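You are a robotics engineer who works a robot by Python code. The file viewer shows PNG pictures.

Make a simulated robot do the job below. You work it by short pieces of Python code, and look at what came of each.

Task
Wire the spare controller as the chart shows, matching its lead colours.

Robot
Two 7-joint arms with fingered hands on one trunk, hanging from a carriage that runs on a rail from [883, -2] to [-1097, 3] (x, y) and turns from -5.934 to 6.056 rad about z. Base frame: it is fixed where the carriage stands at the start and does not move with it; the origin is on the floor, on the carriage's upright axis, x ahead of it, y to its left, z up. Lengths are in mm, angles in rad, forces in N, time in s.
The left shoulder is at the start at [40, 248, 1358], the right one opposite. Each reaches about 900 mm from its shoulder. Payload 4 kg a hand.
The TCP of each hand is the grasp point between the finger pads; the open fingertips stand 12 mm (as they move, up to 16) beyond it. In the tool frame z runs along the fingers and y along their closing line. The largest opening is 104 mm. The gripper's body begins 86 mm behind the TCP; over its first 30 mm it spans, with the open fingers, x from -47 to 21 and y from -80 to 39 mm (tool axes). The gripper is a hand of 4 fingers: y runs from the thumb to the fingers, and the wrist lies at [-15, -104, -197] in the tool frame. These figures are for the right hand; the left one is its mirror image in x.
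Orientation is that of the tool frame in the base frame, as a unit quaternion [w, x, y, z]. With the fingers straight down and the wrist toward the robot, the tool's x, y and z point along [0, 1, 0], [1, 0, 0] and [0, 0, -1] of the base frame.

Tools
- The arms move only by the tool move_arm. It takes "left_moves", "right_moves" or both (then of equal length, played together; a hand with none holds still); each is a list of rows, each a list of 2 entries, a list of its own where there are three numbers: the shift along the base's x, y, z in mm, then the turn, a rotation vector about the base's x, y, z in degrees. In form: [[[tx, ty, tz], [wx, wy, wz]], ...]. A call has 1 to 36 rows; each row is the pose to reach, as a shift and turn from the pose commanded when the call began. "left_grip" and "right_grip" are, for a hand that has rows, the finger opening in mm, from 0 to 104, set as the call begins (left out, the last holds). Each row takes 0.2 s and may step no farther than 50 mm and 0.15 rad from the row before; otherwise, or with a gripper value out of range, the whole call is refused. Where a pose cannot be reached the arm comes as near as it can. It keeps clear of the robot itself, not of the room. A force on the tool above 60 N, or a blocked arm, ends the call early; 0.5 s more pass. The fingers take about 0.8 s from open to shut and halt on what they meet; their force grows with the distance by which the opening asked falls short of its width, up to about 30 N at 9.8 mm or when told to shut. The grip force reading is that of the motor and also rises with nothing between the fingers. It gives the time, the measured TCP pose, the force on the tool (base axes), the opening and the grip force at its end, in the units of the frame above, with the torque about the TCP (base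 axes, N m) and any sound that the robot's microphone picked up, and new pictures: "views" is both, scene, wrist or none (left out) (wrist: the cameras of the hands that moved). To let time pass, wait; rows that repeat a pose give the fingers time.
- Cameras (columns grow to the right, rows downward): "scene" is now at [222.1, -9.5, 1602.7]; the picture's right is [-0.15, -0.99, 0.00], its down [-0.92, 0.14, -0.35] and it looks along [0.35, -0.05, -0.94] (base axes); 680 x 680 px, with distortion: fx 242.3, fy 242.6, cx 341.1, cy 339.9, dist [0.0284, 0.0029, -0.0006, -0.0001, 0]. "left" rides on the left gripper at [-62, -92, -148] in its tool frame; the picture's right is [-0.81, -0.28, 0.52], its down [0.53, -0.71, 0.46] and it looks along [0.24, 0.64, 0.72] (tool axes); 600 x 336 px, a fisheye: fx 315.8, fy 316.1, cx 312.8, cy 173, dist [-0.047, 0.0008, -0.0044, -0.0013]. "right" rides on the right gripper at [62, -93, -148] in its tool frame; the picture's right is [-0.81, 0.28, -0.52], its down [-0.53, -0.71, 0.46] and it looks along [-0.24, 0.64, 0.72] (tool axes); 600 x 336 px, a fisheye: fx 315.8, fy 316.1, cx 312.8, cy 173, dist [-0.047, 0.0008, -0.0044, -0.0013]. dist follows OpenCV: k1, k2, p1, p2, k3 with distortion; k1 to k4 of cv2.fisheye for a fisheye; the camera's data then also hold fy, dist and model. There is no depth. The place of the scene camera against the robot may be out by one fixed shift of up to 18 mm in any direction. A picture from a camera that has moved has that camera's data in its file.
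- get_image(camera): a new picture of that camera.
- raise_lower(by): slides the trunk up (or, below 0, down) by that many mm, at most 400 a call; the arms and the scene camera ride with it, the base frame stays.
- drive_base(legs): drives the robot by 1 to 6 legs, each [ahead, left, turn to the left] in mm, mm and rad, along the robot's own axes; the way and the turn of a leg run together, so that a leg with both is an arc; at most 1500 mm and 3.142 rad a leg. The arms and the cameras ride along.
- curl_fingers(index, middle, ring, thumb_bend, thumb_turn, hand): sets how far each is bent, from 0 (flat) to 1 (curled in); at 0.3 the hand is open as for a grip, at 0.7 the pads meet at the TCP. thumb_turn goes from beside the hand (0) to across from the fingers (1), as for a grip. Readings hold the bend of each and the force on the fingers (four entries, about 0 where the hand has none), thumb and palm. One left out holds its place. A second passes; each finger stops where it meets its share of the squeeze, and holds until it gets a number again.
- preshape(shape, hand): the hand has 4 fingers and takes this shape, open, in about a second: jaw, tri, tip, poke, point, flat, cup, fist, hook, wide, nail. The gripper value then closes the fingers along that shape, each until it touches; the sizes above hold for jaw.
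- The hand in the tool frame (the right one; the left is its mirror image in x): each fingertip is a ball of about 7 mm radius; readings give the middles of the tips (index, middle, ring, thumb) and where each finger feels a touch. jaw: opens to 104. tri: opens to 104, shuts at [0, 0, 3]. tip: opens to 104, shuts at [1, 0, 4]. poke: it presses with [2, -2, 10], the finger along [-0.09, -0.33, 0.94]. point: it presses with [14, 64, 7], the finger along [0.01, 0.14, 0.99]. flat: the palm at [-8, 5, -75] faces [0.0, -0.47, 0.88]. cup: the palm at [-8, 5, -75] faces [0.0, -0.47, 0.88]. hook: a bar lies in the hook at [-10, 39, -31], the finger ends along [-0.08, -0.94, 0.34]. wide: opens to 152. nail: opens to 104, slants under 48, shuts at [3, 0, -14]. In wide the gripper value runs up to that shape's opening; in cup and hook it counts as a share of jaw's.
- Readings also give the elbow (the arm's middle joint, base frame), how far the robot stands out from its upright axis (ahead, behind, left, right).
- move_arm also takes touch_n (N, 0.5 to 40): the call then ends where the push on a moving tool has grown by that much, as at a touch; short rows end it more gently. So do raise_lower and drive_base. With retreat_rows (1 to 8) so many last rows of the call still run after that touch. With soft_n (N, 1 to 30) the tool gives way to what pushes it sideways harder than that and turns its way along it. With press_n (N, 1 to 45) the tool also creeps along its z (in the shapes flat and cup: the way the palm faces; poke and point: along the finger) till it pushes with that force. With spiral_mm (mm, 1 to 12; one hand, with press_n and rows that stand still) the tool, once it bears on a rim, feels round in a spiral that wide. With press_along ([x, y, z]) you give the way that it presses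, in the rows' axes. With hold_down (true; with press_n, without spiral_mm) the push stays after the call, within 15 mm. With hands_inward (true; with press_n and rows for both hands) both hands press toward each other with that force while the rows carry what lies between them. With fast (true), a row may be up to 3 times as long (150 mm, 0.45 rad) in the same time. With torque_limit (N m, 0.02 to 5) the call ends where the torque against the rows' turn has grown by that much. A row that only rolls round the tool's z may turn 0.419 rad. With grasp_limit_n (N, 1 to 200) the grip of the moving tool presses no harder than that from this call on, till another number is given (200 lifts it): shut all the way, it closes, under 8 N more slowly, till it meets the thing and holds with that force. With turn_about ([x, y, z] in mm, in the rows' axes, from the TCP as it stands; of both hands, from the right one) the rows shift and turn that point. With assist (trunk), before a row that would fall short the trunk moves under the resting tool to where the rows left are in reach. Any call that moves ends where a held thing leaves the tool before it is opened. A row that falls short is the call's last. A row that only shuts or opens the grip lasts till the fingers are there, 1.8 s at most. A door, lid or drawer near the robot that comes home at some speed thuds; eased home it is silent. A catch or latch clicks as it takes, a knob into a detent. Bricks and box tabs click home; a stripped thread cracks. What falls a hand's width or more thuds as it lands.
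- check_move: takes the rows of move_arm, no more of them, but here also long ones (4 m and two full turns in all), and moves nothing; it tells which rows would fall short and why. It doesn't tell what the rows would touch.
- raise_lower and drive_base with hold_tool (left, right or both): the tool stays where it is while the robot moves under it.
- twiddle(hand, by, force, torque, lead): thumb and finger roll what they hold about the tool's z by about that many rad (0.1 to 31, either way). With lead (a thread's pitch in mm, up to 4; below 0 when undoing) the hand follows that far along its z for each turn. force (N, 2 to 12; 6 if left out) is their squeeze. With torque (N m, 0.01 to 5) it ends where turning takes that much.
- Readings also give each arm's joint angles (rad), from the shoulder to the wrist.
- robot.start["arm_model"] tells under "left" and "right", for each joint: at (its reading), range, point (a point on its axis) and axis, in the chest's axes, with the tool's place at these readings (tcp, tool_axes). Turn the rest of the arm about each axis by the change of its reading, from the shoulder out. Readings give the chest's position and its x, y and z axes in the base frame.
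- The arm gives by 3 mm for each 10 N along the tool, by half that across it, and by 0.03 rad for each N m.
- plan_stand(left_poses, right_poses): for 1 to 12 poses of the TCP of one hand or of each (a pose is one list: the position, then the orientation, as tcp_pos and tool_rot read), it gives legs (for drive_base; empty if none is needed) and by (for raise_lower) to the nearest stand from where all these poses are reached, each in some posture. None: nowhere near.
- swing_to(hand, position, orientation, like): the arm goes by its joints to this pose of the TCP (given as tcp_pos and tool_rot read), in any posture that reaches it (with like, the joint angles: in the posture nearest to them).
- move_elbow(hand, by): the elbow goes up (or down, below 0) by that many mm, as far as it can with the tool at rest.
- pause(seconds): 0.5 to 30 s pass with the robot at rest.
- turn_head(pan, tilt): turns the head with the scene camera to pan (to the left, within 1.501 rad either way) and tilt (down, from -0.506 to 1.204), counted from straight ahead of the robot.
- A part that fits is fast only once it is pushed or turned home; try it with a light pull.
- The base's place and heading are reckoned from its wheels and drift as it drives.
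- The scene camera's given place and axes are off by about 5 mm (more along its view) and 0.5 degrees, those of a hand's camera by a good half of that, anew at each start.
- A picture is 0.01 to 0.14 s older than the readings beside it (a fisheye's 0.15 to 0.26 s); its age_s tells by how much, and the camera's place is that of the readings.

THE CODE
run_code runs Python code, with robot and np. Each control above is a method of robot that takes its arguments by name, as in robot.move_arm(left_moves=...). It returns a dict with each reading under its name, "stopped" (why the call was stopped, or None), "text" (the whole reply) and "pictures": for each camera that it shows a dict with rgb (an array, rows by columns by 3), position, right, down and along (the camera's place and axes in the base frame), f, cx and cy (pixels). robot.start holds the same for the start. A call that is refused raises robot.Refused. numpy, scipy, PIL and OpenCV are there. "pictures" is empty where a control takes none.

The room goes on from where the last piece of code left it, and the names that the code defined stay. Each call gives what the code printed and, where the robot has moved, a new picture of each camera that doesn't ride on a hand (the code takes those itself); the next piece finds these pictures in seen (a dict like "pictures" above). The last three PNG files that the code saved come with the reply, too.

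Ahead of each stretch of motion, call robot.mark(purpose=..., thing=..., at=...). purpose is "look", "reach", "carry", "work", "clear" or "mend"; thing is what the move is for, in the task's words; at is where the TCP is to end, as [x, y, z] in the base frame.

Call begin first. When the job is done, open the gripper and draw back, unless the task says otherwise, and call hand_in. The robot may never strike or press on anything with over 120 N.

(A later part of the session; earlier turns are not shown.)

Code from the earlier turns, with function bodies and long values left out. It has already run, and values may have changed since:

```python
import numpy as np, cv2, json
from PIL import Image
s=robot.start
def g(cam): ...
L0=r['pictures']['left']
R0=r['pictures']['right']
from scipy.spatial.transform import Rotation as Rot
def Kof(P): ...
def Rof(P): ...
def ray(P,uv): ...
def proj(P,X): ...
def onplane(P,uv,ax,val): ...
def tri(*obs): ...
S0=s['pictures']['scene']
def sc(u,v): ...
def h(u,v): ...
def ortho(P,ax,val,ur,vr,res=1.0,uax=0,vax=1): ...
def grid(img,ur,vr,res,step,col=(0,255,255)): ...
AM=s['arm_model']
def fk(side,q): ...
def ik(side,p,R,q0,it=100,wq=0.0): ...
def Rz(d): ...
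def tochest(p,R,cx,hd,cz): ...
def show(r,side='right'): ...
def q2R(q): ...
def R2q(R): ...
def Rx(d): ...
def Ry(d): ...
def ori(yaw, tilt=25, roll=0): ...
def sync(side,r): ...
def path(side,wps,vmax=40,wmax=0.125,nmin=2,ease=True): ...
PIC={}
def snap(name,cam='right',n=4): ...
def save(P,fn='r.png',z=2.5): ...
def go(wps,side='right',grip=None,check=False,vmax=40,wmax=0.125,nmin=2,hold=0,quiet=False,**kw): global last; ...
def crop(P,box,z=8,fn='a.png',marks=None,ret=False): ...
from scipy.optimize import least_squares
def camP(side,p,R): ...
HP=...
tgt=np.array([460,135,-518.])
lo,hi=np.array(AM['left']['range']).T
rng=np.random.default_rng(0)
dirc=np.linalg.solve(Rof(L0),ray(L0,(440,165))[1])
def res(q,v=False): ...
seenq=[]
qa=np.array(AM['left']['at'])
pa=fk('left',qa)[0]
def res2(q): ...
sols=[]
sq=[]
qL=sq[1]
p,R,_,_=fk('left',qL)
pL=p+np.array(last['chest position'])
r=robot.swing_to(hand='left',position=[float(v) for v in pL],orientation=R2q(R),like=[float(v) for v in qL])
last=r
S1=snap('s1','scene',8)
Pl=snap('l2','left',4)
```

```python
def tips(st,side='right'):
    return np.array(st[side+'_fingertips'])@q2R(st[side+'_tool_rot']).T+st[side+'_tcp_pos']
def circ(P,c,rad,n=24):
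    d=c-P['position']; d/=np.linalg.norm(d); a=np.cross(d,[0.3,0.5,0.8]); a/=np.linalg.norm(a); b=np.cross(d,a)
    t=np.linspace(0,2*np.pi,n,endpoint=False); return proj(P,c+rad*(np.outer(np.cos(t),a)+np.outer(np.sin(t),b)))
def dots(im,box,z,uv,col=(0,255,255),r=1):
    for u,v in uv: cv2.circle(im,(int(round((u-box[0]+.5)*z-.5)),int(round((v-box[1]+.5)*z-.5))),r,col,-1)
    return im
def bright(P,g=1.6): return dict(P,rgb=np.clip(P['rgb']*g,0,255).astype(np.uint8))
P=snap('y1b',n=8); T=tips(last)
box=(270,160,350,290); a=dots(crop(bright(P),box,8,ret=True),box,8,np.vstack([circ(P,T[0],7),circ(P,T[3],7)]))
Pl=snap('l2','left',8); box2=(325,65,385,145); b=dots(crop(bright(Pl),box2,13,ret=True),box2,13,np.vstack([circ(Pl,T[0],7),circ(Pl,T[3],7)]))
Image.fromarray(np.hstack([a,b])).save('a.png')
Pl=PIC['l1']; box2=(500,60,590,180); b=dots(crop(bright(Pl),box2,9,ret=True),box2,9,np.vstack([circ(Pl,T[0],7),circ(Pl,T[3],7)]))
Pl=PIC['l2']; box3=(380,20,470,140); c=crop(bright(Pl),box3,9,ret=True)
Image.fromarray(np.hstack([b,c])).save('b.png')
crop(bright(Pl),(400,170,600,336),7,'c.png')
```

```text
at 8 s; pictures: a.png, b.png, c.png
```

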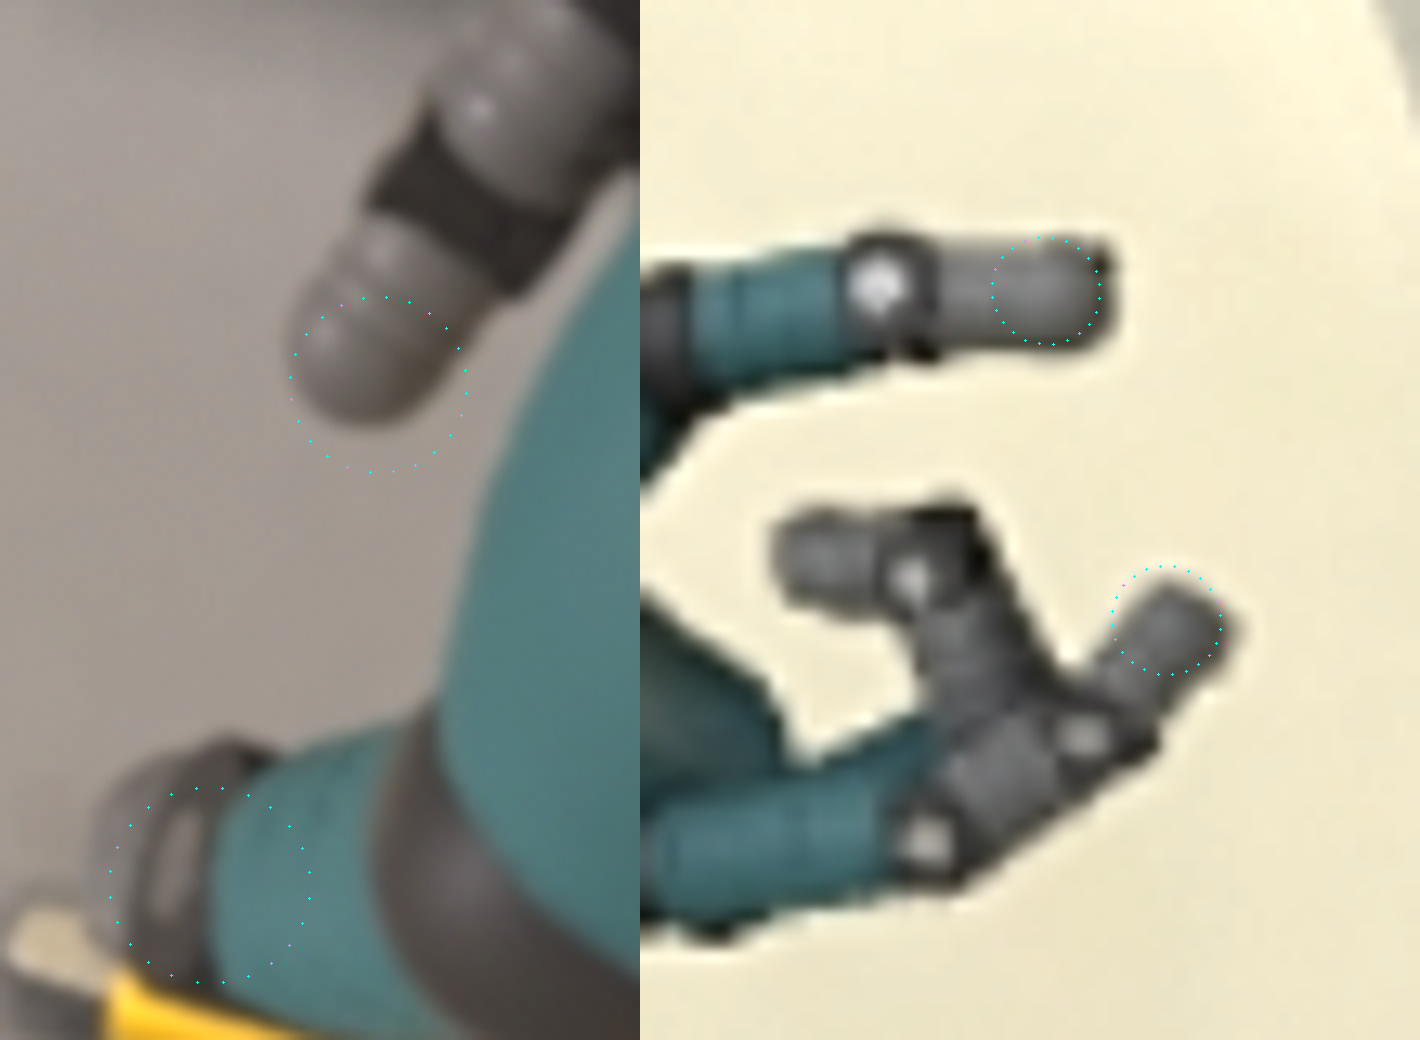

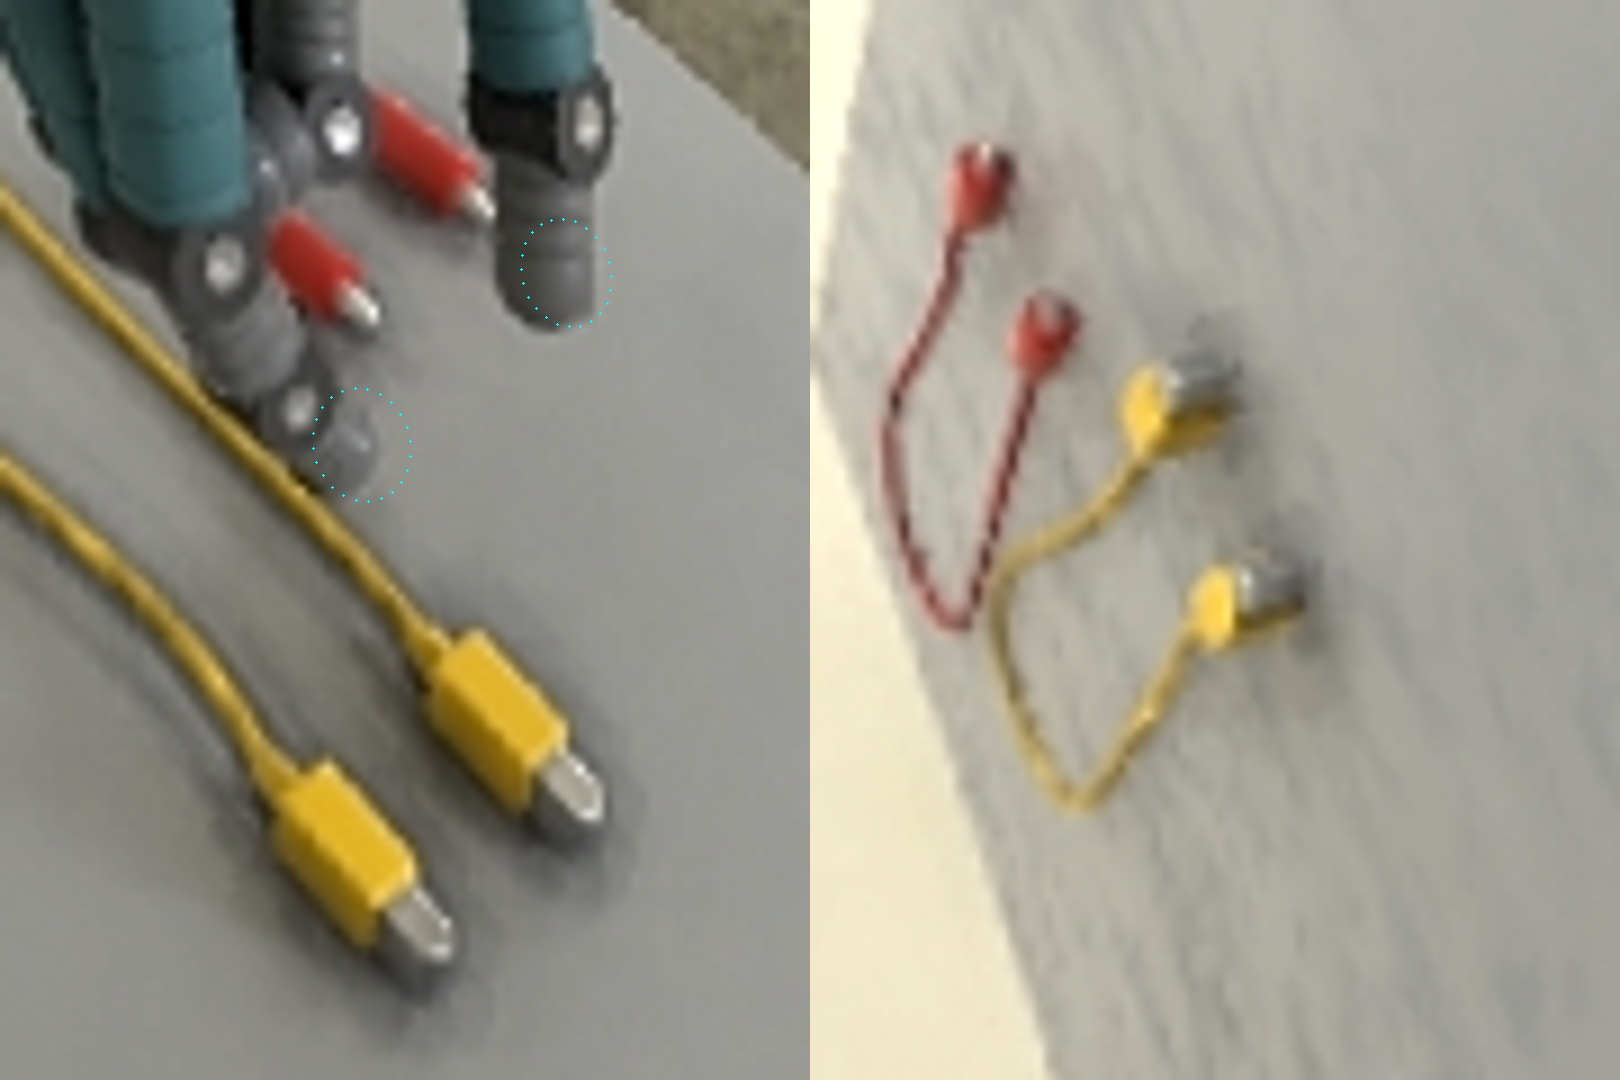

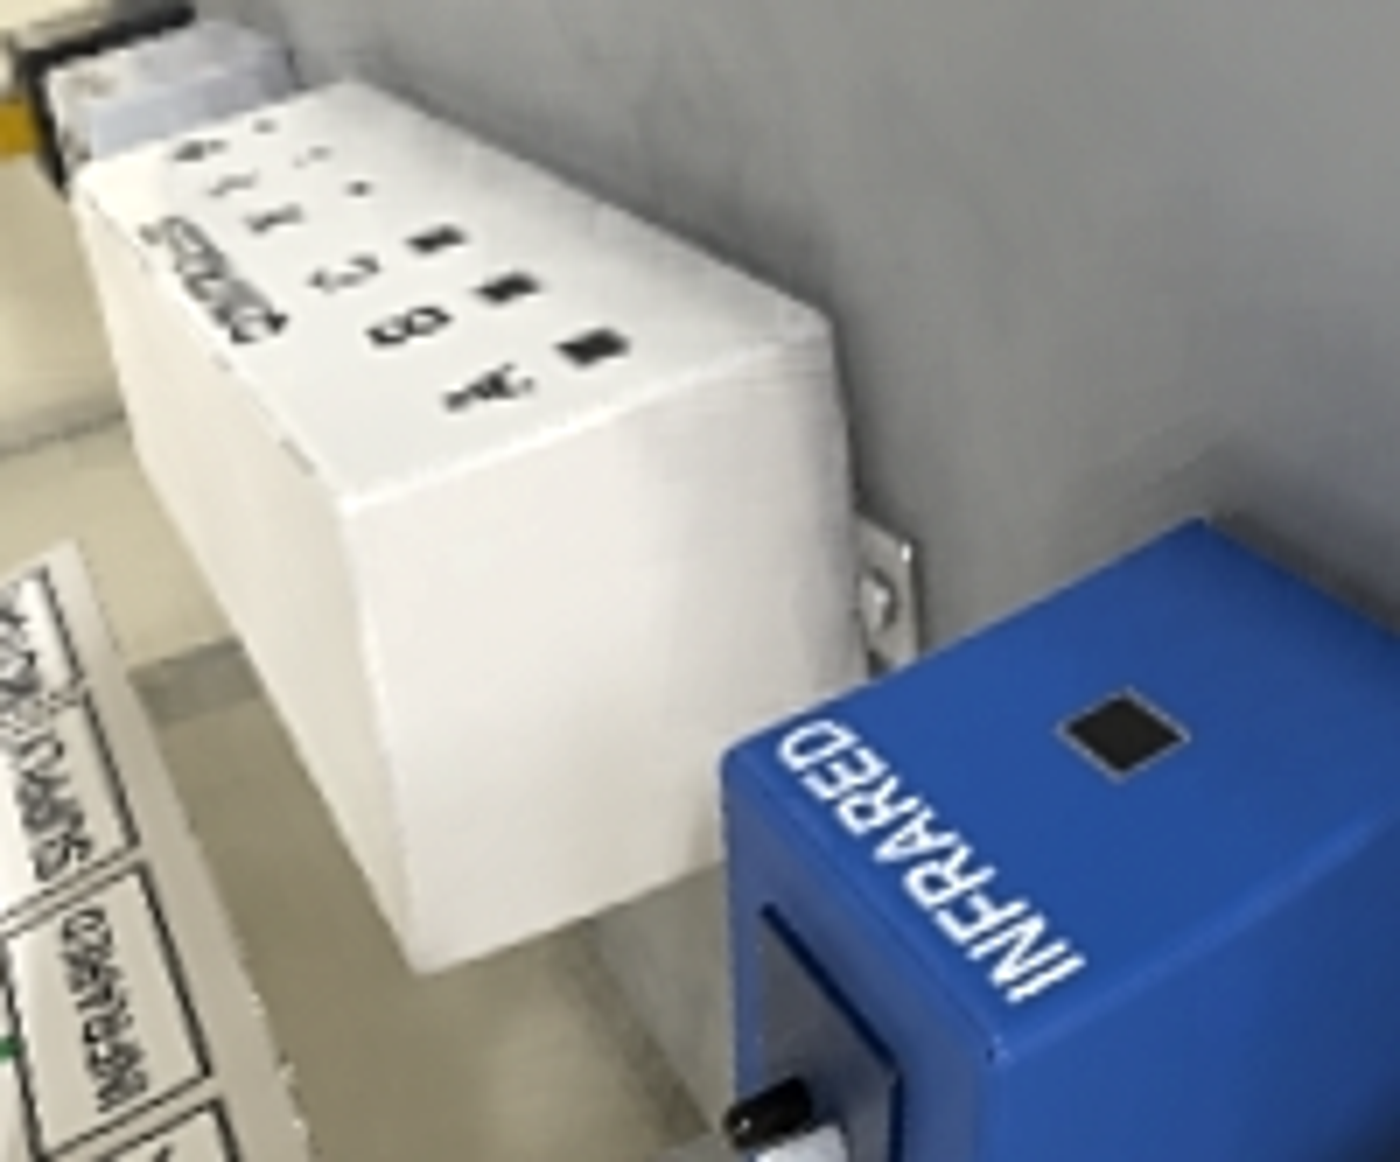

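```python
PIC['S0']=dict(S0,state=s);PIC['L0']=dict(L0,state=s);PIC['R0']=dict(R0,state=s)
META={'S0':('scene',0),'s1':('scene',0),'L0':('left',0),'l1':('left',0),'l2':('left',0),'R0':('right',0),'y1a':('right',0),'y1b':('right',0)}
def cz(box,z,X,Y): return (box[0]+(X+.5)/z-.5,box[1]+(Y+.5)/z-.5)
def blob(P,uv,r=6,dark=True):
    g=P['rgb'].astype(float).mean(2); u,v=uv
    for _ in range(3):
        x0,y0=int(round(u))-r,int(round(v))-r; w=g[y0:y0+2*r+1,x0:x0+2*r+1]
        ring=np.r_[w[0],w[-1],w[:,0],w[:,-1]]; bg=np.median(ring)
        d=bg-w; d=np.maximum(d-0.3*d[2:-2,2:-2].max(),0)
        n,lab=cv2.connectedComponents((d>0).astype(np.uint8)); dd=d.copy(); dd[:2]=0;dd[-2:]=0;dd[:,:2]=0;dd[:,-2:]=0
        k=lab.flat[np.argmax(dd)]; d=d*(lab==k)
        yy,xx=np.mgrid[0:2*r+1,0:2*r+1]; u=x0+(d*xx).sum()/d.sum(); v=y0+(d*yy).sum()/d.sum()
    return (u,v)
OBS=[] # pic, name, uv, sigma
def add(pic,name,uv,sg=0.4): 
    global OBS
    OBS=[o for o in OBS if not(o[0]==pic and o[1]==name)]; OBS.append((pic,name,np.array(uv,float),sg))
for n,uv in dict(A=h(499,249),B=h(572,267),C=h(651,288),X=h(766,320),INF=h(295,204)).items(): add('y1a',n,blob(PIC['y1a'],uv,7 if n in 'ABC' else 5),0.3)
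b7=(400,170)
for n,xy in dict(A=(593,346),B=(507,287),C=(436,238),X=(359,188),Y=(312,156),IN=(264,126),INF=(1122,733)).items(): add('l2',n,cz(b7,7,*xy),0.3)
add('R0','IN',blob(PIC['R0'],h(26,274),4),0.4); add('R0','SUP',blob(PIC['R0'],h(187,124),4),0.4)
# plug body centres / nose ends
add('l1','Y1c',cz((500,60),9,345,852),.5); add('l1','Y2c',cz((500,60),9,497,719),.5)
add('l2','Y1c',cz((380,20),9,1243-810,605),.7); add('l2','Y2c',cz((380,20),9,1173-810,408),.7)
add('y1a','Y2c',cz((235,255),12,612,852),.7)
add('R0','Y1c',h(157,532),.7); add('R0','Y2c',h(211,575),.7)
add('S0','Y1c',sc(901,526),.5); add('S0','Y2c',sc(945,517),.5)
add('S0','R1c',sc(973,415),.5); add('S0','R2c',sc(1015,410),.5); add('R0','R1c',h(367,476),.8); add('R0','R2c',h(427,512),.8); add('L0','R1c',h(1329,219),.6); add('L0','R2c',h(1362,191),.6)
add('l2','R1c',cz((380,20),9,1046-810,332),.7); add('l2','R2c',cz((380,20),9,984-810,184),.7)
TOBS=[('y1b',0,cz((270,160),8,364,350),1.5),('l2',3,cz((325,65),13,1056-640,293),.7),('l2',0,cz((325,65),13,1178-640,630),.7),('l1',3,cz((500,60),9,547,275),.8),('l1',0,cz((500,60),9,335,445),1.2)]
PRI={'A':[355,143,840],'B':[400,143,840],'C':[445,143,840],'X':[505,143,840],'Y':[550,143,840],'IN':[605,143,840],'INF':[185,143,840],'SUP':[757,143,840],'COL':[45,143,840],'MOT':[890,143,840]}
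SOCK=list(PRI)
CAL={'mount':{c:np.zeros(6) for c in('scene','left','right')},'stand':{0:np.zeros(3)},'pic':{},'pt':{}}
def corrected(P,m,st=np.zeros(3),e=np.zeros(6)):
    R=Rof(P); pos=P['position']+R@m[:3]+e[:3]; R=Rot.from_rotvec(e[3:]/1000).as_matrix()@R@Rot.from_rotvec(m[3:]/1000).as_matrix()
    pos,R=stand_apply(P['state'],st,pos,R)
    return dict(P,position=pos,right=R[:,0],down=R[:,1],along=R[:,2])
def stand_apply(state,st,pos,R=np.eye(3)):
    c=np.array(state['chest position'],float)*[1,1,0]; Q=Rot.from_rotvec([0,0,st[2]/1000]).as_matrix()
    return c+(pos-c)@Q.T+[st[0],st[1],0],Q@R
def cam(name):
    c,k=META[name]; return corrected(PIC[name],CAL['mount'][c],CAL['stand'].get(k,np.zeros(3)),CAL['pic'].get(name,np.zeros(6)))
def BA(verbose=True):
    pics=sorted({o[0] for o in OBS}|{o[0] for o in TOBS}); names=sorted({o[1] for o in OBS}); stands=sorted({META[p][1] for p in pics}-{0})
    pt={}
    for n in names:
        if n in CAL['pt']: pt[n]=CAL['pt'][n]
        elif n in PRI: pt[n]=np.array(PRI[n],float)
        else: pt[n]=tri(*[(cam(o[0]),o[2]) for o in OBS if o[1]==n])[0]
    cams=['scene','left','right']
    x0=np.r_[np.concatenate([CAL['mount'][c] for c in cams]),np.concatenate([CAL['pic'].get(p,np.zeros(6)) for p in pics]),np.concatenate([pt[n] for n in names]),np.concatenate([CAL['stand'].get(k,np.zeros(3)) for k in stands]+[np.zeros(0)])]
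    def unpack(x):
        M={c:x[6*i:6*i+6] for i,c in enumerate(cams)}; k=18
        E={p:x[k+6*i:k+6*i+6] for i,p in enumerate(pics)}; k+=6*len(pics)
        X={n:x[k+3*i:k+3*i+3] for i,n in enumerate(names)}; k+=3*len(names)
        S={0:np.zeros(3)}; S.update({n:x[k+3*i:k+3*i+3] for i,n in enumerate(stands)})
        return M,E,X,S
    byp={p:[o for o in OBS if o[0]==p] for p in pics}
    def f(x,v=False):
        M,E,X,S=unpack(x); r=[]
        for p in pics:
            C=corrected(PIC[p],M[META[p][0]],S[META[p][1]],E[p])
            if byp[p]:
                d=proj(C,[X[o[1]] for o in byp[p]])-np.array([o[2] for o in byp[p]]); r+=list((d/np.array([o[3] for o in byp[p]])[:,None]).ravel())
                if v: print(p,{o[1]:tuple(np.round(e,1).tolist()) for o,e in zip(byp[p],d)})
            for o in TOBS:
                if o[0]==p:
                    d=proj(C,stand_apply(PIC[p]['state'],S[META[p][1]],tips(PIC[p]['state'])[o[1]])[0])[0]-o[2]; r+=list(d/o[3])
                    if v: print('  tip',p,o[1],d)
            r+=list(E[p]/[.4,.4,.4,1.2,1.2,1.2])
        r+=list(M['scene']/[10,10,10,8,8,8])+list(M['left']/[2,2,2,4,4,4])+list(M['right']/[2,2,2,4,4,4])
        for k in stands: r+=list(S[k]/[8,3,6])
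        so=[n for n in SOCK if n in X]; mz=np.mean([X[n][2] for n in so]); my=np.mean([X[n][1] for n in so])
        for n in so: r+=[(X[n][2]-mz)/(0.2 if n in('A','B','C','X','Y','IN') else 1),(X[n][1]-my)/(0.3 if n in('A','B','C','X','Y','IN') else 1.5)]
        return np.array(r)
    o=least_squares(f,x0,loss='soft_l1',f_scale=2); M,E,X,S=unpack(o.x)
    CAL['mount']=M;CAL['pic']=E;CAL['pt']=X;CAL['stand'].update(S)
    if verbose: f(o.x,True)
    print('cost',round(o.cost,1),'mount',M,'stand',S); print({n:X[n] for n in names})
BA()
```

```text
L0 {'R1c': (0.1, 0.2), 'R2c': (0.0, 0.3)}
R0 {'IN': (-0.2, -0.1), 'SUP': (0.0, 0.0), 'Y1c': (0.0, -0.2), 'Y2c': (0.4, -0.1), 'R1c': (0.4, -0.0), 'R2c': (0.0, 0.2)}
S0 {'Y1c': (-0.0, -0.1), 'Y2c': (0.1, 0.4), 'R1c': (-0.0, 0.1), 'R2c': (-0.1, -0.5)}
l1 {'Y1c': (-0.0, 0.1), 'Y2c': (-0.0, 0.1)}
  tip l1 3 [ 0.59 -0.43]
  tip l1 0 [ 1.51 -0.28]
l2 {'A': (0.1, 0.0), 'B': (0.1, 0.0), 'C': (0.0, 0.1), 'X': (-0.1, -0.1), 'Y': (-0.0, 0.0), 'IN': (-0.1, -0.2), 'INF': (-0.0, -0.0), 'Y1c': (-0.2, -0.3), 'Y2c': (-0.3, -0.2), 'R1c': (-0.1, 0.4), 'R2c': (-0.2, -0.0)}
  tip l2 3 [0.01 0.44]
  tip l2 0 [-0.15 -0.3 ]
y1a {'A': (0.0, 0.1), 'B': (0.0, 0.0), 'C': (0.0, 0.0), 'X': (-0.0, -0.1), 'INF': (-0.0, -0.0), 'Y2c': (0.2, -0.2)}
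  tip y1b 0 [-0.99  1.62]
cost 9.3 mount {'scene': array([-0.88, -0.34, -3.27,  1.54, -0.57, -2.39]), 'left': array([ 0.22,  0.78, -3.4 ,  1.08, -2.81,  1.43]), 'right': array([1.52, 1.69, 1.17, 0.25, 2.01, 1.17])} stand {0: array([0., 0., 0.])}
{'A': array([358.06, 143.75, 837.99]), 'B': array([403.07, 143.74, 837.97]), 'C': array([448.2 , 143.73, 837.96]), 'IN': array([604.76, 143.82, 837.93]), 'INF': array([192.89, 143.93, 837.87]), 'R1c': array([ 659.82, -119.04,  805.62]), 'R2c': array([ 661.64, -158.91,  805.55]), 'SUP': array([763.34, 143.67, 838.02]), 'X': array([508.3 , 143.82, 837.93]), 'Y': array([551.71, 143.76, 837.95]), 'Y1c': array([557.14, -36.42, 810.33]), 'Y2c': array([558.42, -76.97, 809.71])}
at 8 s; pictures: none, as the robot has not moved
```

```python
from scipy.ndimage import gaussian_filter
def Rplug(yaw,pitch=0,roll=0):
    # plug frame: x = toward the nose, z up ; yaw 0 = nose to +Y
    return Rz(90+yaw)@Ry(-pitch)@Rx(roll)
def boxpts(x0,x1,w,hh): return np.array([[x,y,z] for x in(x0,x1) for y in(-w/2,w/2) for z in(-hh/2,hh/2)])
def cylpts(x0,x1,d0,d1=None,n=16):
    t=np.linspace(0,2*np.pi,n,endpoint=False); d1=d0 if d1 is None else d1
    return np.vstack([np.c_[np.full(n,x0),d0/2*np.cos(t),d0/2*np.sin(t)],np.c_[np.full(n,x1),d1/2*np.cos(t),d1/2*np.sin(t)]])
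def wire(im,box,z,C,c,R,parts,col=(0,255,255)):
    for pts in parts:
        uv=proj(C,pts@R.T+c); q=((uv-np.array(box[:2])+.5)*z-.5)
        if len(pts)==8:
            for i in range(8):
                for j in range(i):
                    if bin(i^j).count('1')==1: cv2.line(im,tuple((q[i]*16).round().astype(int).tolist()),tuple((q[j]*16).round().astype(int).tolist()),col,1,cv2.LINE_AA,4)
        else:
            hull=cv2.convexHull((q*16).round().astype(np.int32)); cv2.polylines(im,[hull],True,col,1,cv2.LINE_AA,4)
    return im
def panel(name,c,R,parts,half=26,size=520,g=1.6,extra=None):
    C=cam(name); u,v=proj(C,c)[0]; px=C['f']/np.linalg.norm(c-C['position']); hp=int(np.ceil(half*px)); z=max(1,size//(2*hp))
    box=(int(u)-hp,int(v)-hp,int(u)+hp,int(v)+hp); im=crop(bright(C,g),box,z,ret=True)
    if parts: wire(im,box,z,C,c,R,parts)
    if extra is not None: dots(im,box,z,proj(C,extra),(255,0,255),2)
    out=np.zeros((size,size,3),np.uint8); out[:im.shape[0],:im.shape[1]]=im[:size,:size]; cv2.putText(out,'%s box%s z%d'%(name,box[:2],z),(4,14),0,0.5,(255,255,255),1); return out
def alpha(rgb,col):
    a=rgb.astype(float); r,g,b=a[...,0],a[...,1],a[...,2]
    if col=='y': return (r+g)/2-b-0.2*b
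    if col=='r': return r-(g+b)/2-0.15*b
    if col=='g': return g-(r+b)/2-0.02*b
    if col=='b': return b-(r+g)/2
def sil(C,box,c,R,parts,ss=4):
    x0,y0,x1,y1=box; yy,xx=np.mgrid[y0:y1:1/2,x0:x1:1/2]; xx=xx-.25; yy=yy-.25; out=np.zeros(xx.shape)
    for pts in parts:
        uv=proj(C,pts@R.T+c); hull=uv[cv2.convexHull(uv.astype(np.float32),returnPoints=False)[:,0]]; m=hull.mean(0)
        e=np.roll(hull,-1,0)-hull; n=np.c_[e[:,1],-e[:,0]]; n/=np.linalg.norm(n,axis=1)[:,None]+1e-12; n*=np.sign(((hull-m)*n).sum(1))[:,None]
        d=(xx[...,None]*n[:,0]+yy[...,None]*n[:,1]-(hull*n).sum(1)).max(-1)
        out=np.maximum(out,np.clip(0.5-d*2,0,1))
    return out.reshape(out.shape[0]//2,2,-1,2).mean((1,3))
def yparts(L=26,W=16,H=14): return [boxpts(-L/2,L/2,W,H),cylpts(-L/2-10,-L/2,6,7.5)]
nose=lambda L=26:[boxpts(L/2,L/2+14,11,7)]
X=CAL['pt']
ims=[panel(n,X[k],Rplug(90),yparts()+nose(),half=32) for n,k in(('y1a','Y2c'),('l1','Y2c'),('l2','Y2c'),('R0','Y1c'),('l1','Y1c'),('l2','Y1c'))]
Image.fromarray(np.vstack([np.hstack(ims[:3]),np.hstack(ims[3:])])).save('a.png')
C=cam('l2'); print('ctrl bottom corner',onplane(C,cz(b7,7,828,325),1,143.7),'top',onplane(C,cz(b7,7,348,500),1,143.7),'inf bottom',onplane(C,cz(b7,7,1200,518),1,143.7))
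print([onplane(C,cz(b7,7,*p),1,143.9) for p in((1125,688),(1189,737),(1119,780),(1057,730))])
```

```text
ctrl bottom corner [327.55 143.7  806.67] top [332.09 143.7  890.41] inf bottom [223.25 143.7  804.5 ]
[array([199.99, 143.9 , 832.8 ]), array([186.03, 143.9 , 832.93]), array([185.75, 143.9 , 842.85]), array([199.26, 143.9 , 842.9 ])]
at 8 s; pictures: a.png
```

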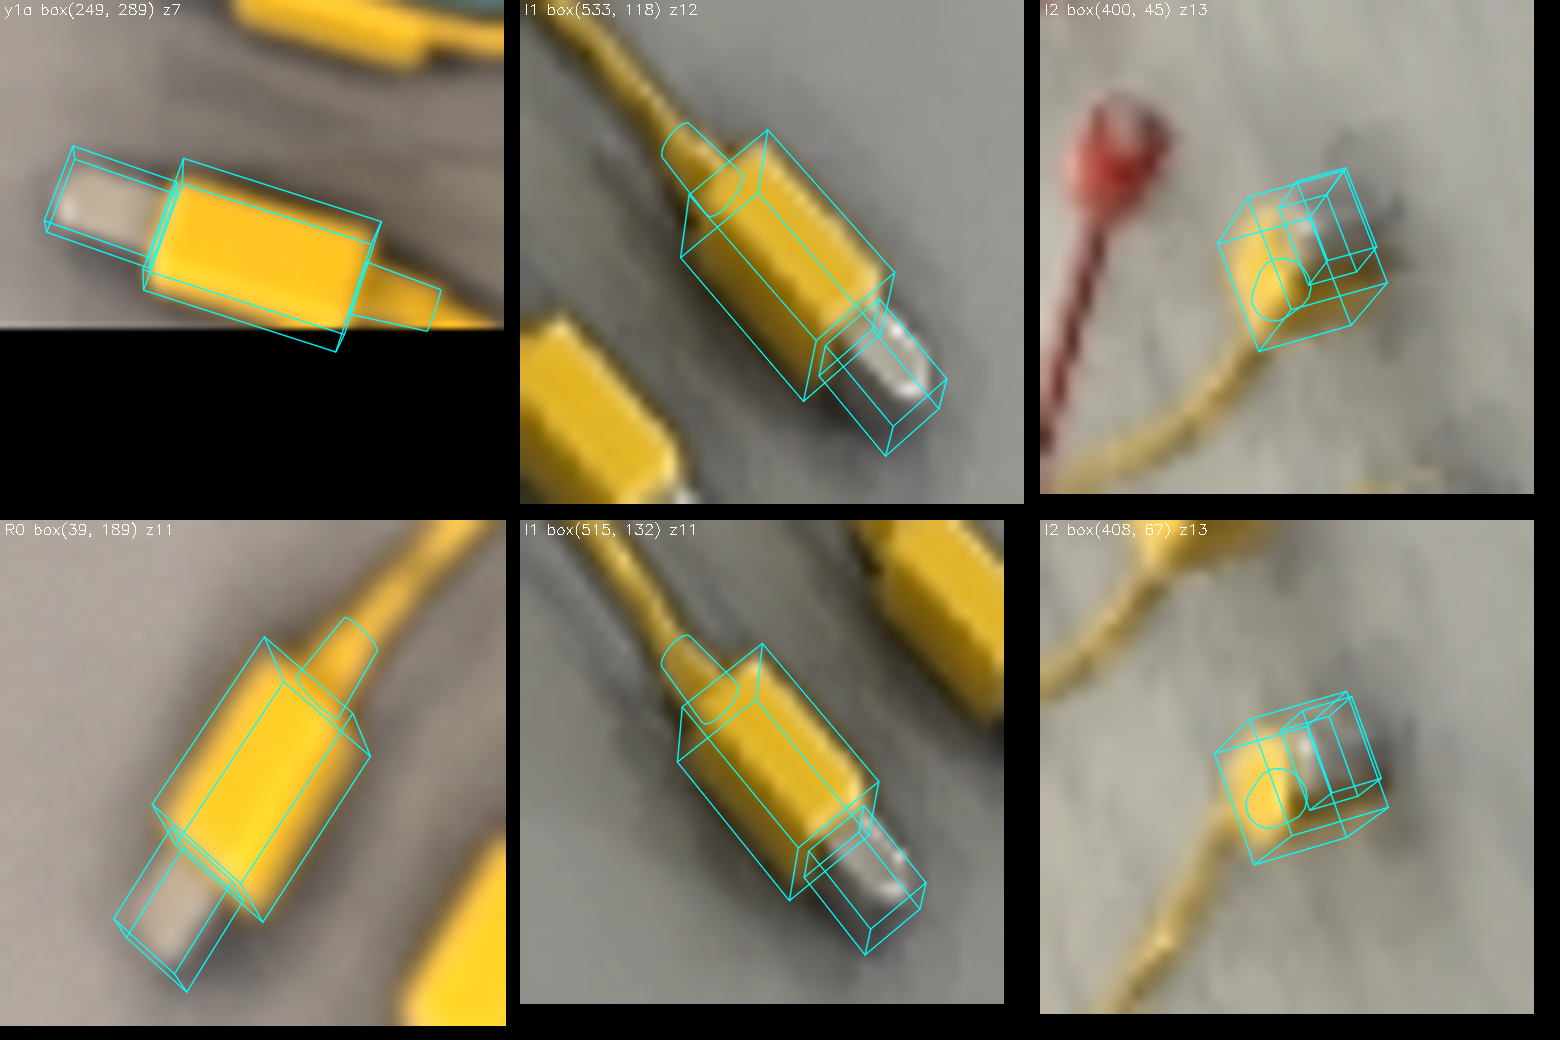

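```python
SIG={'right':1.25,'left':0.6,'scene':0.7}
def fitplug(views,col,c0,ang0,mk,d0=(),free=(1,1,1,1,0,0),half=20,prior=None,masks=None,verbose=True,ext=None):
    D=[]
    for n in views:
        C=cam(n); u,v=proj(C,c0)[0]; hp=int(half*C['f']/np.linalg.norm(c0-C['position']))+2; Hh,Ww=C['rgb'].shape[:2]
        box=(max(0,int(u)-hp),max(0,int(v)-hp),min(Ww,int(u)+hp),min(Hh,int(v)+hp)); rgb=C['rgb'][box[1]:box[3],box[0]:box[2]].astype(float)
        a=alpha(rgb,col); bg=np.percentile(a,25); a=np.maximum(a-bg,0)
        top=cv2.dilate(a,np.ones((5,5) if META[n][0]!='right' else (7,7),np.uint8)); a=np.clip(a/np.maximum(top,0.35*a.max()),0,1)
        w=np.ones(a.shape) if not masks or n not in masks else masks[n](C,box)
        D.append((C,box,a,SIG[META[n][0]],w))
    free=np.array(free,bool); base=np.r_[c0,ang0].astype(float)
    def un(x):
        p=base.copy(); p[free]=x[:free.sum()]; return p,x[free.sum():]
    def f(x):
        p,d=un(x); R=Rplug(*p[3:]); r=[((gaussian_filter(sil(C,box,p[:3],R,mk(*d)),sg)-a)*w).ravel() for C,box,a,sg,w in D]
        if prior is not None: r.append((p-base)/np.array(prior))
        return np.concatenate(r)
    x0=np.r_[base[free],d0]
    o=least_squares(lambda dx:f(x0+dx-10),np.full(len(x0),10.),diff_step=0.01,loss='soft_l1',f_scale=0.3,max_nfev=40)
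    p,d=un(x0+o.x-10)
    if verbose: print('pose',p,'dims',d,'cost',round(o.cost,2))
    return p,d
p1,d1=fitplug(['l1','l2','R0','S0'],'y',X['Y1c'],(90,0,0),yparts,(26,14,16))
p2,d2=fitplug(['l1','l2','R0','S0','y1a'],'y',X['Y2c'],(90,0,0),yparts,(26,14,16))
nz=lambda L:[boxpts(L/2,L/2+14,8,12)]
ims=[panel(n,p[:3],Rplug(*p[3:]),yparts(*d)+nz(d[0]),half=30,g=2) for n,p,d in(('y1a',p2,d2),('l1',p2,d2),('l2',p2,d2),('R0',p1,d1),('l1',p1,d1),('l2',p1,d1))]
Image.fromarray(np.vstack([np.hstack(ims[:3]),np.hstack(ims[3:])])).save('a.png')
ims=[panel(n,p[:3]+[-8,0,0],Rplug(*p[3:]),None,half=30,g=2.2) for n,p,d in(('y1a',p2,d2),('l1',p2,d2),('l2',p2,d2),('R0',p1,d1),('l1',p1,d1),('l2',p1,d1))]
Image.fromarray(np.vstack([np.hstack(ims[:3]),np.hstack(ims[3:])])).save('b.png')
crop(bright(PIC['s1']),(345,485,425,535),16,'c.png')
```

```text
pose [558.1  -36.52 811.97  91.34   0.     0.  ] dims [27.76 16.89  0.11] cost 31.7
pose [559.07 -76.91 809.96  91.     0.     0.  ] dims [26.18 12.71 11.95] cost 42.13
at 8 s; pictures: a.png, b.png, c.png
```

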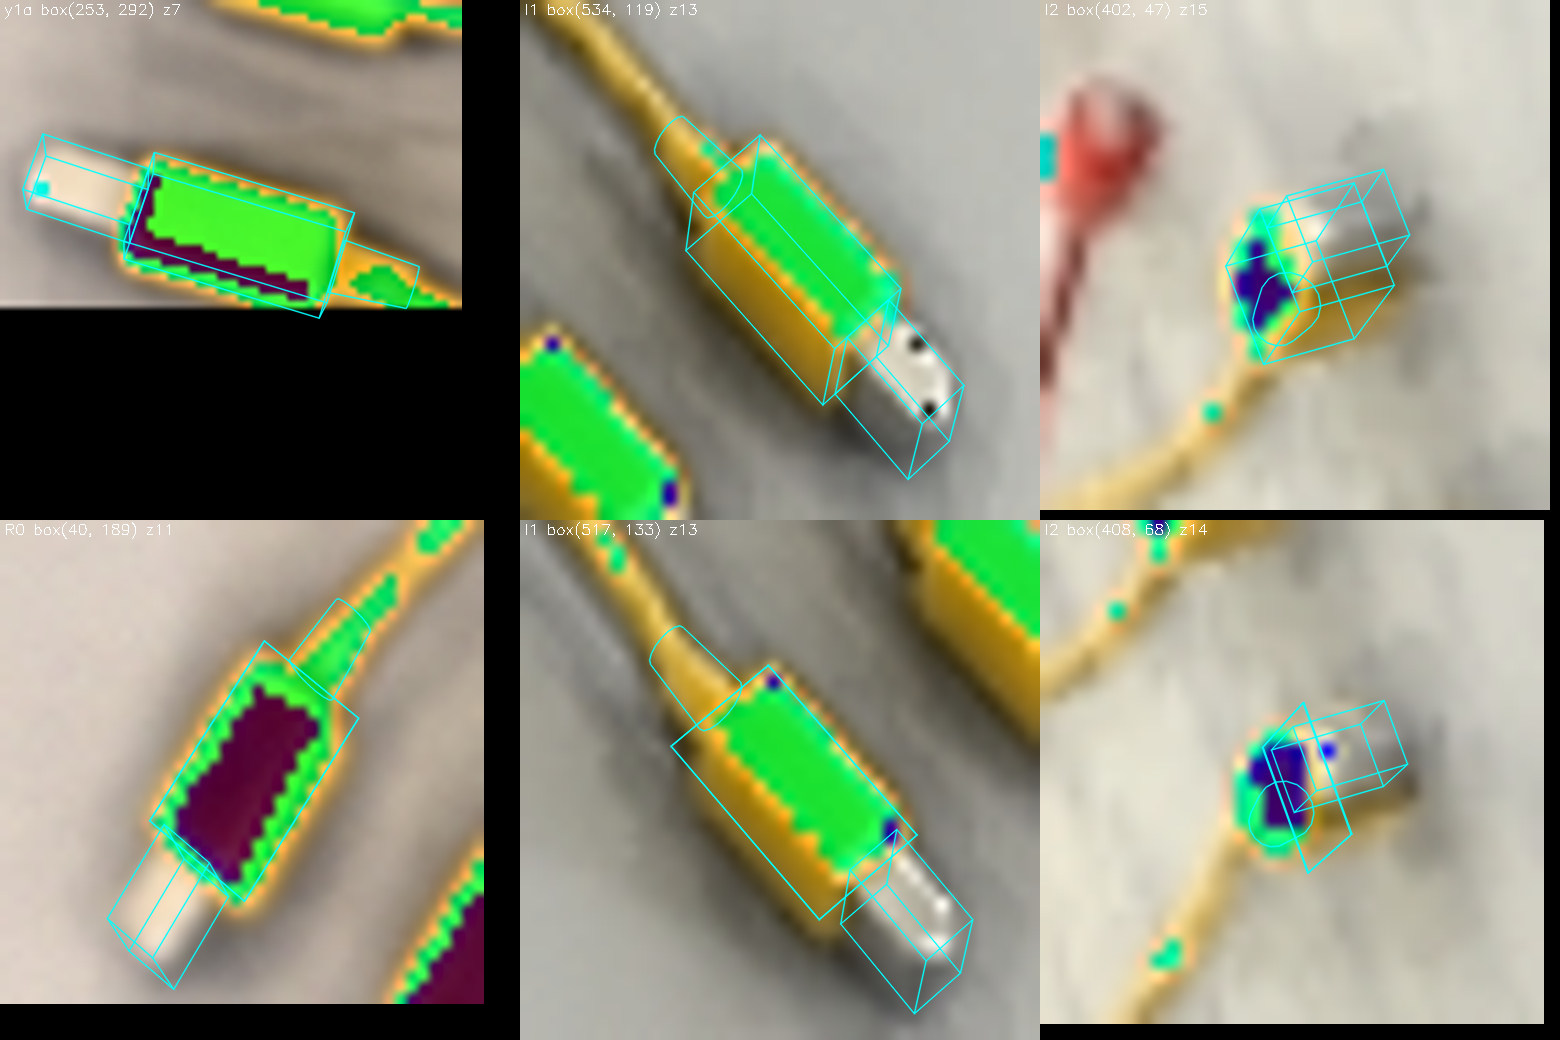

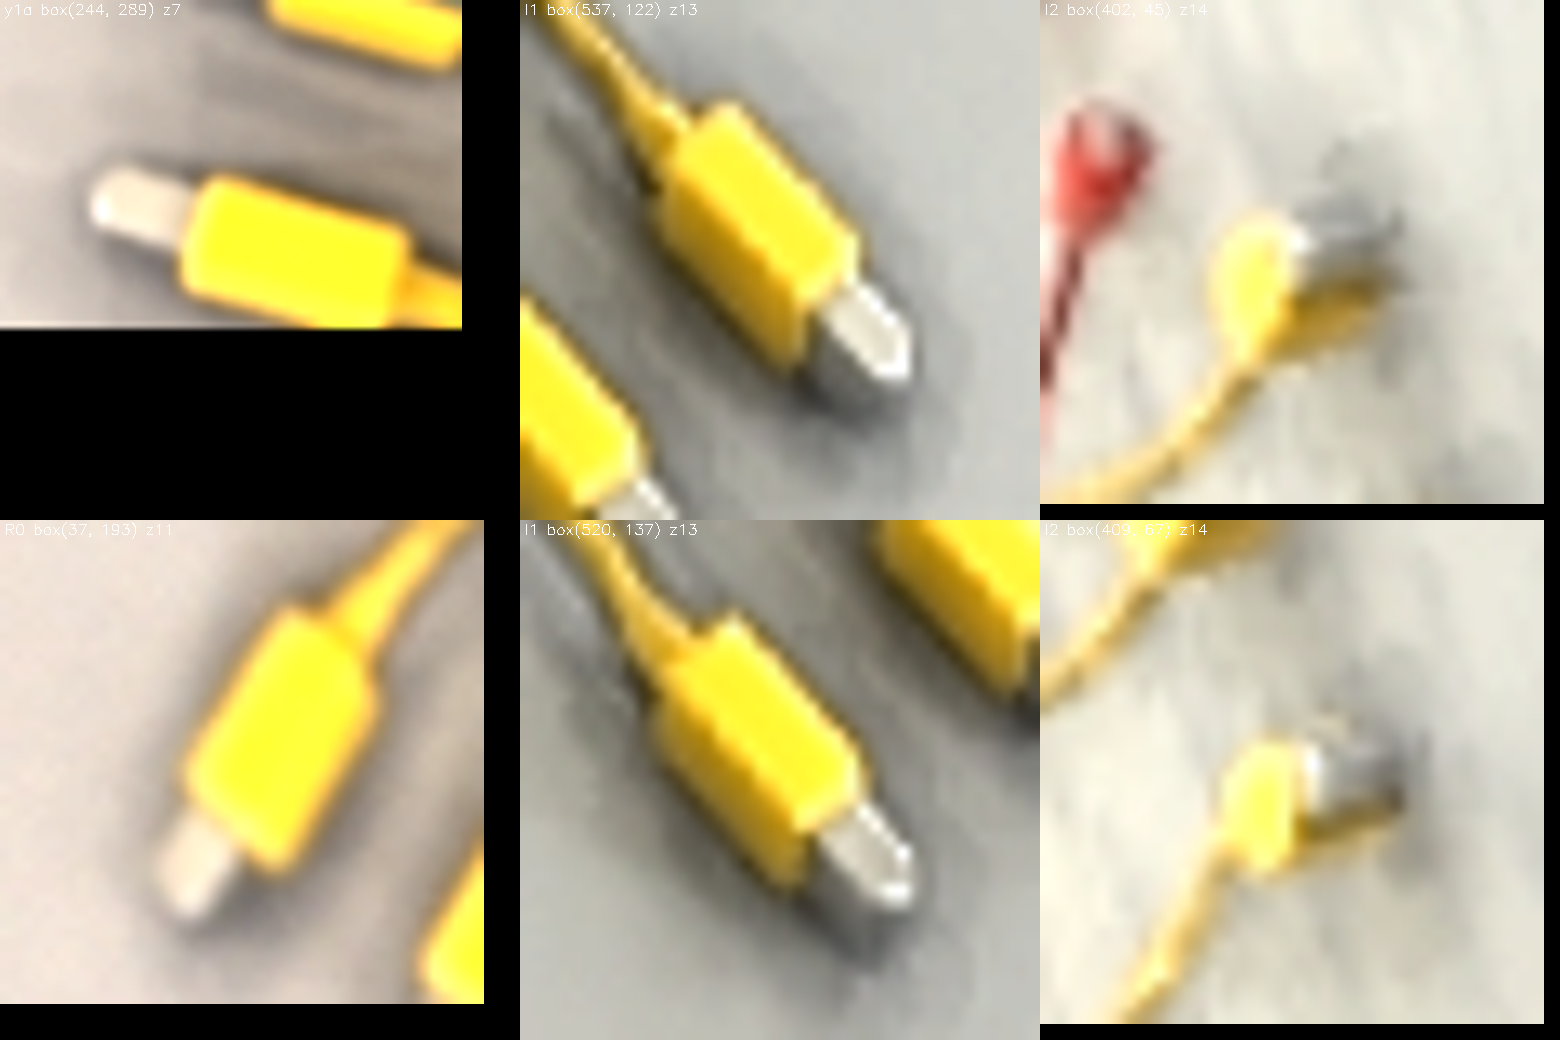

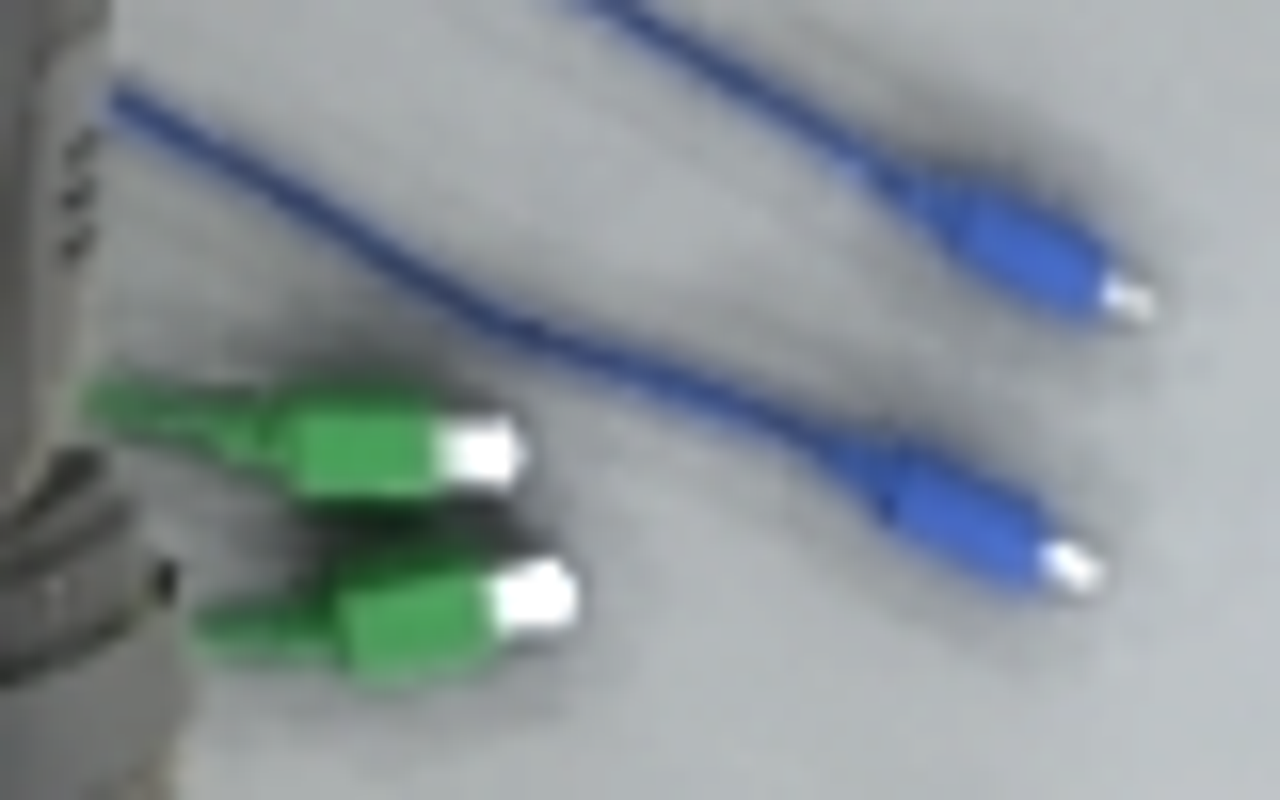

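```python
def bright(P,g=1.6): return dict(P,rgb=np.clip(P['rgb'].astype(float)*g,0,255).astype(np.uint8))
def gam(P,g=0.5): return dict(P,rgb=(255*(P['rgb']/255.)**g).astype(np.uint8))
C=cam('l1'); bx=(537,122)
top=[onplane(C,cz(bx,13,x-520,y),2,818) for x,y in((668,152),(728,100),(862,245),(805,303))]; print(top)
print('bottom',onplane(C,cz(bx,13,795-520,372),1,top[3][1]),onplane(C,cz(bx,13,660-520,225),1,top[0][1]))
ims=[]
for n,ax,val,ur,vr,ua,va in (('l1',2,818,(525,585),(-55,-100),0,1),('y1a',2,818,(525,585),(-55,-100),0,1),('l1',1,-70.3,(525,585),(835,790),0,2),('R0',1,-83.3,(525,585),(835,790),0,2),('l2',0,545,(-50,-110),(835,790),1,2),('l2',1,143.9,(163,223),(860,815),0,2)):
    im=ortho(gam(cam(n),0.6),ax,val,ur,vr,0.115,ua,va); im=grid(im,ur,vr,0.115,5 if 0 else 10); cv2.putText(im,n,(200,30),0,0.7,(255,255,255),2); ims.append(im[:390,:520])
Image.fromarray(np.vstack([np.hstack(ims[:3]),np.hstack(ims[3:])])).save('a.png')
```

```text
[array([570.13, -70.74, 818.  ]), array([570.33, -82.19, 818.  ]), array([545.67, -82.77, 818.  ]), array([544.89, -71.27, 818.  ])]
bottom [544.16 -71.27 804.36] [569.76 -70.74 803.47]
at 8 s; pictures: a.png
```

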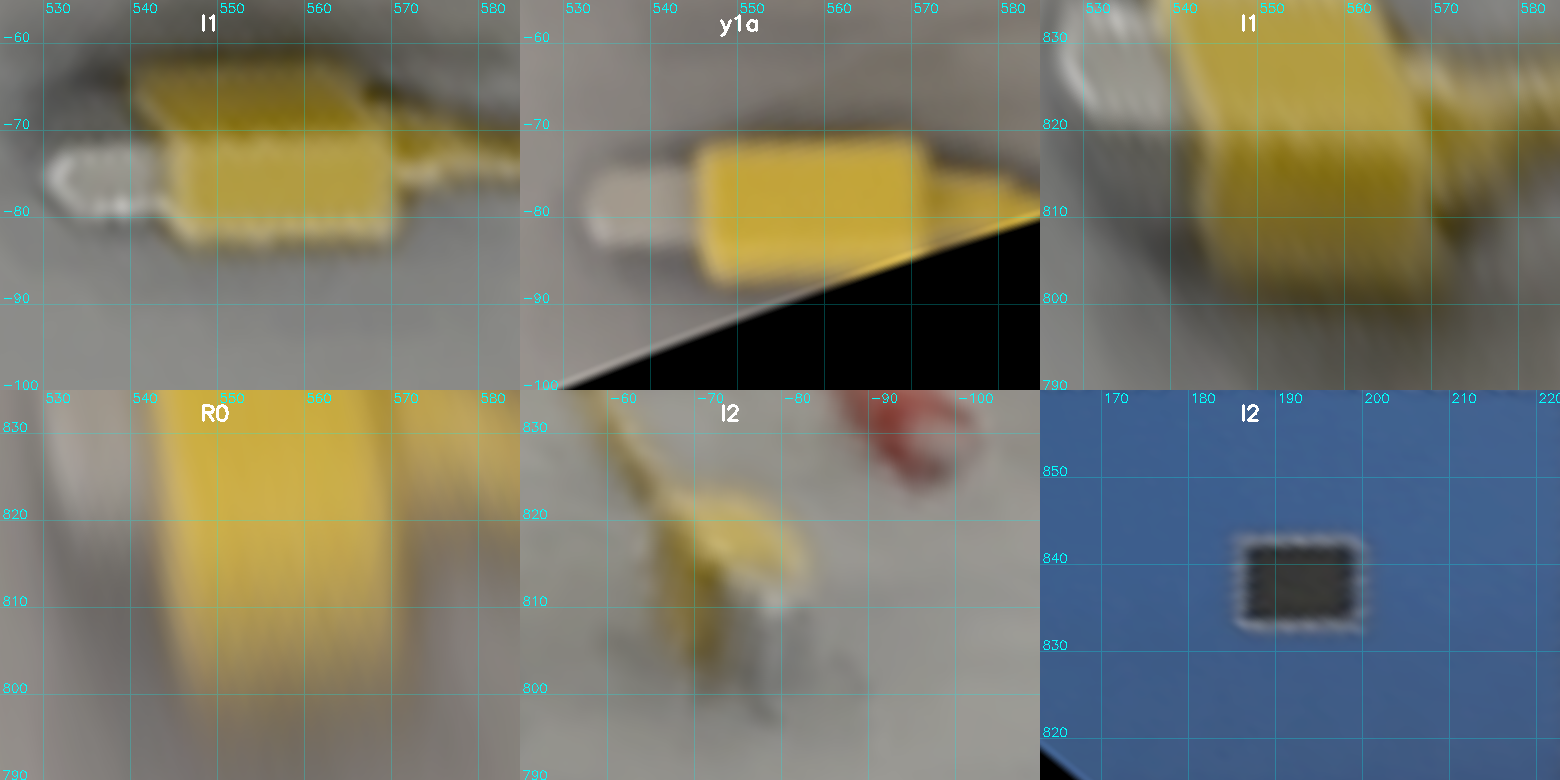

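```python
def toolortho(name,xv=0,ur=(-130,30),vr=(-70,70),res=0.16,g=0.6):
    C=gam(cam(name),g); st=C['state']; Rt=q2R(st['right_tool_rot']); p=np.array(st['right_tcp_pos'])
    p,Rt=stand_apply(st,CAL['stand'].get(META[name][1],np.zeros(3)),p,Rt)
    M=Rt.T@Rof(C); C2=dict(C,position=Rt.T@(C['position']-p),right=M[:,0],down=M[:,1],along=M[:,2])
    return grid(ortho(C2,0,xv,ur,vr,res,2,1),ur,vr,res,10)
Image.fromarray(toolortho('l2',3)).save('a.png')
for n in('y1a','l2'):
    im=ortho(gam(cam(n),0.7),1,143.7,(310,470),(905,785),0.2,0,2); Image.fromarray(grid(im,(310,470),(905,785),0.2,10)).save(n+'.png')
```

```text
at 8 s; pictures: a.png, y1a.png, l2.png
```

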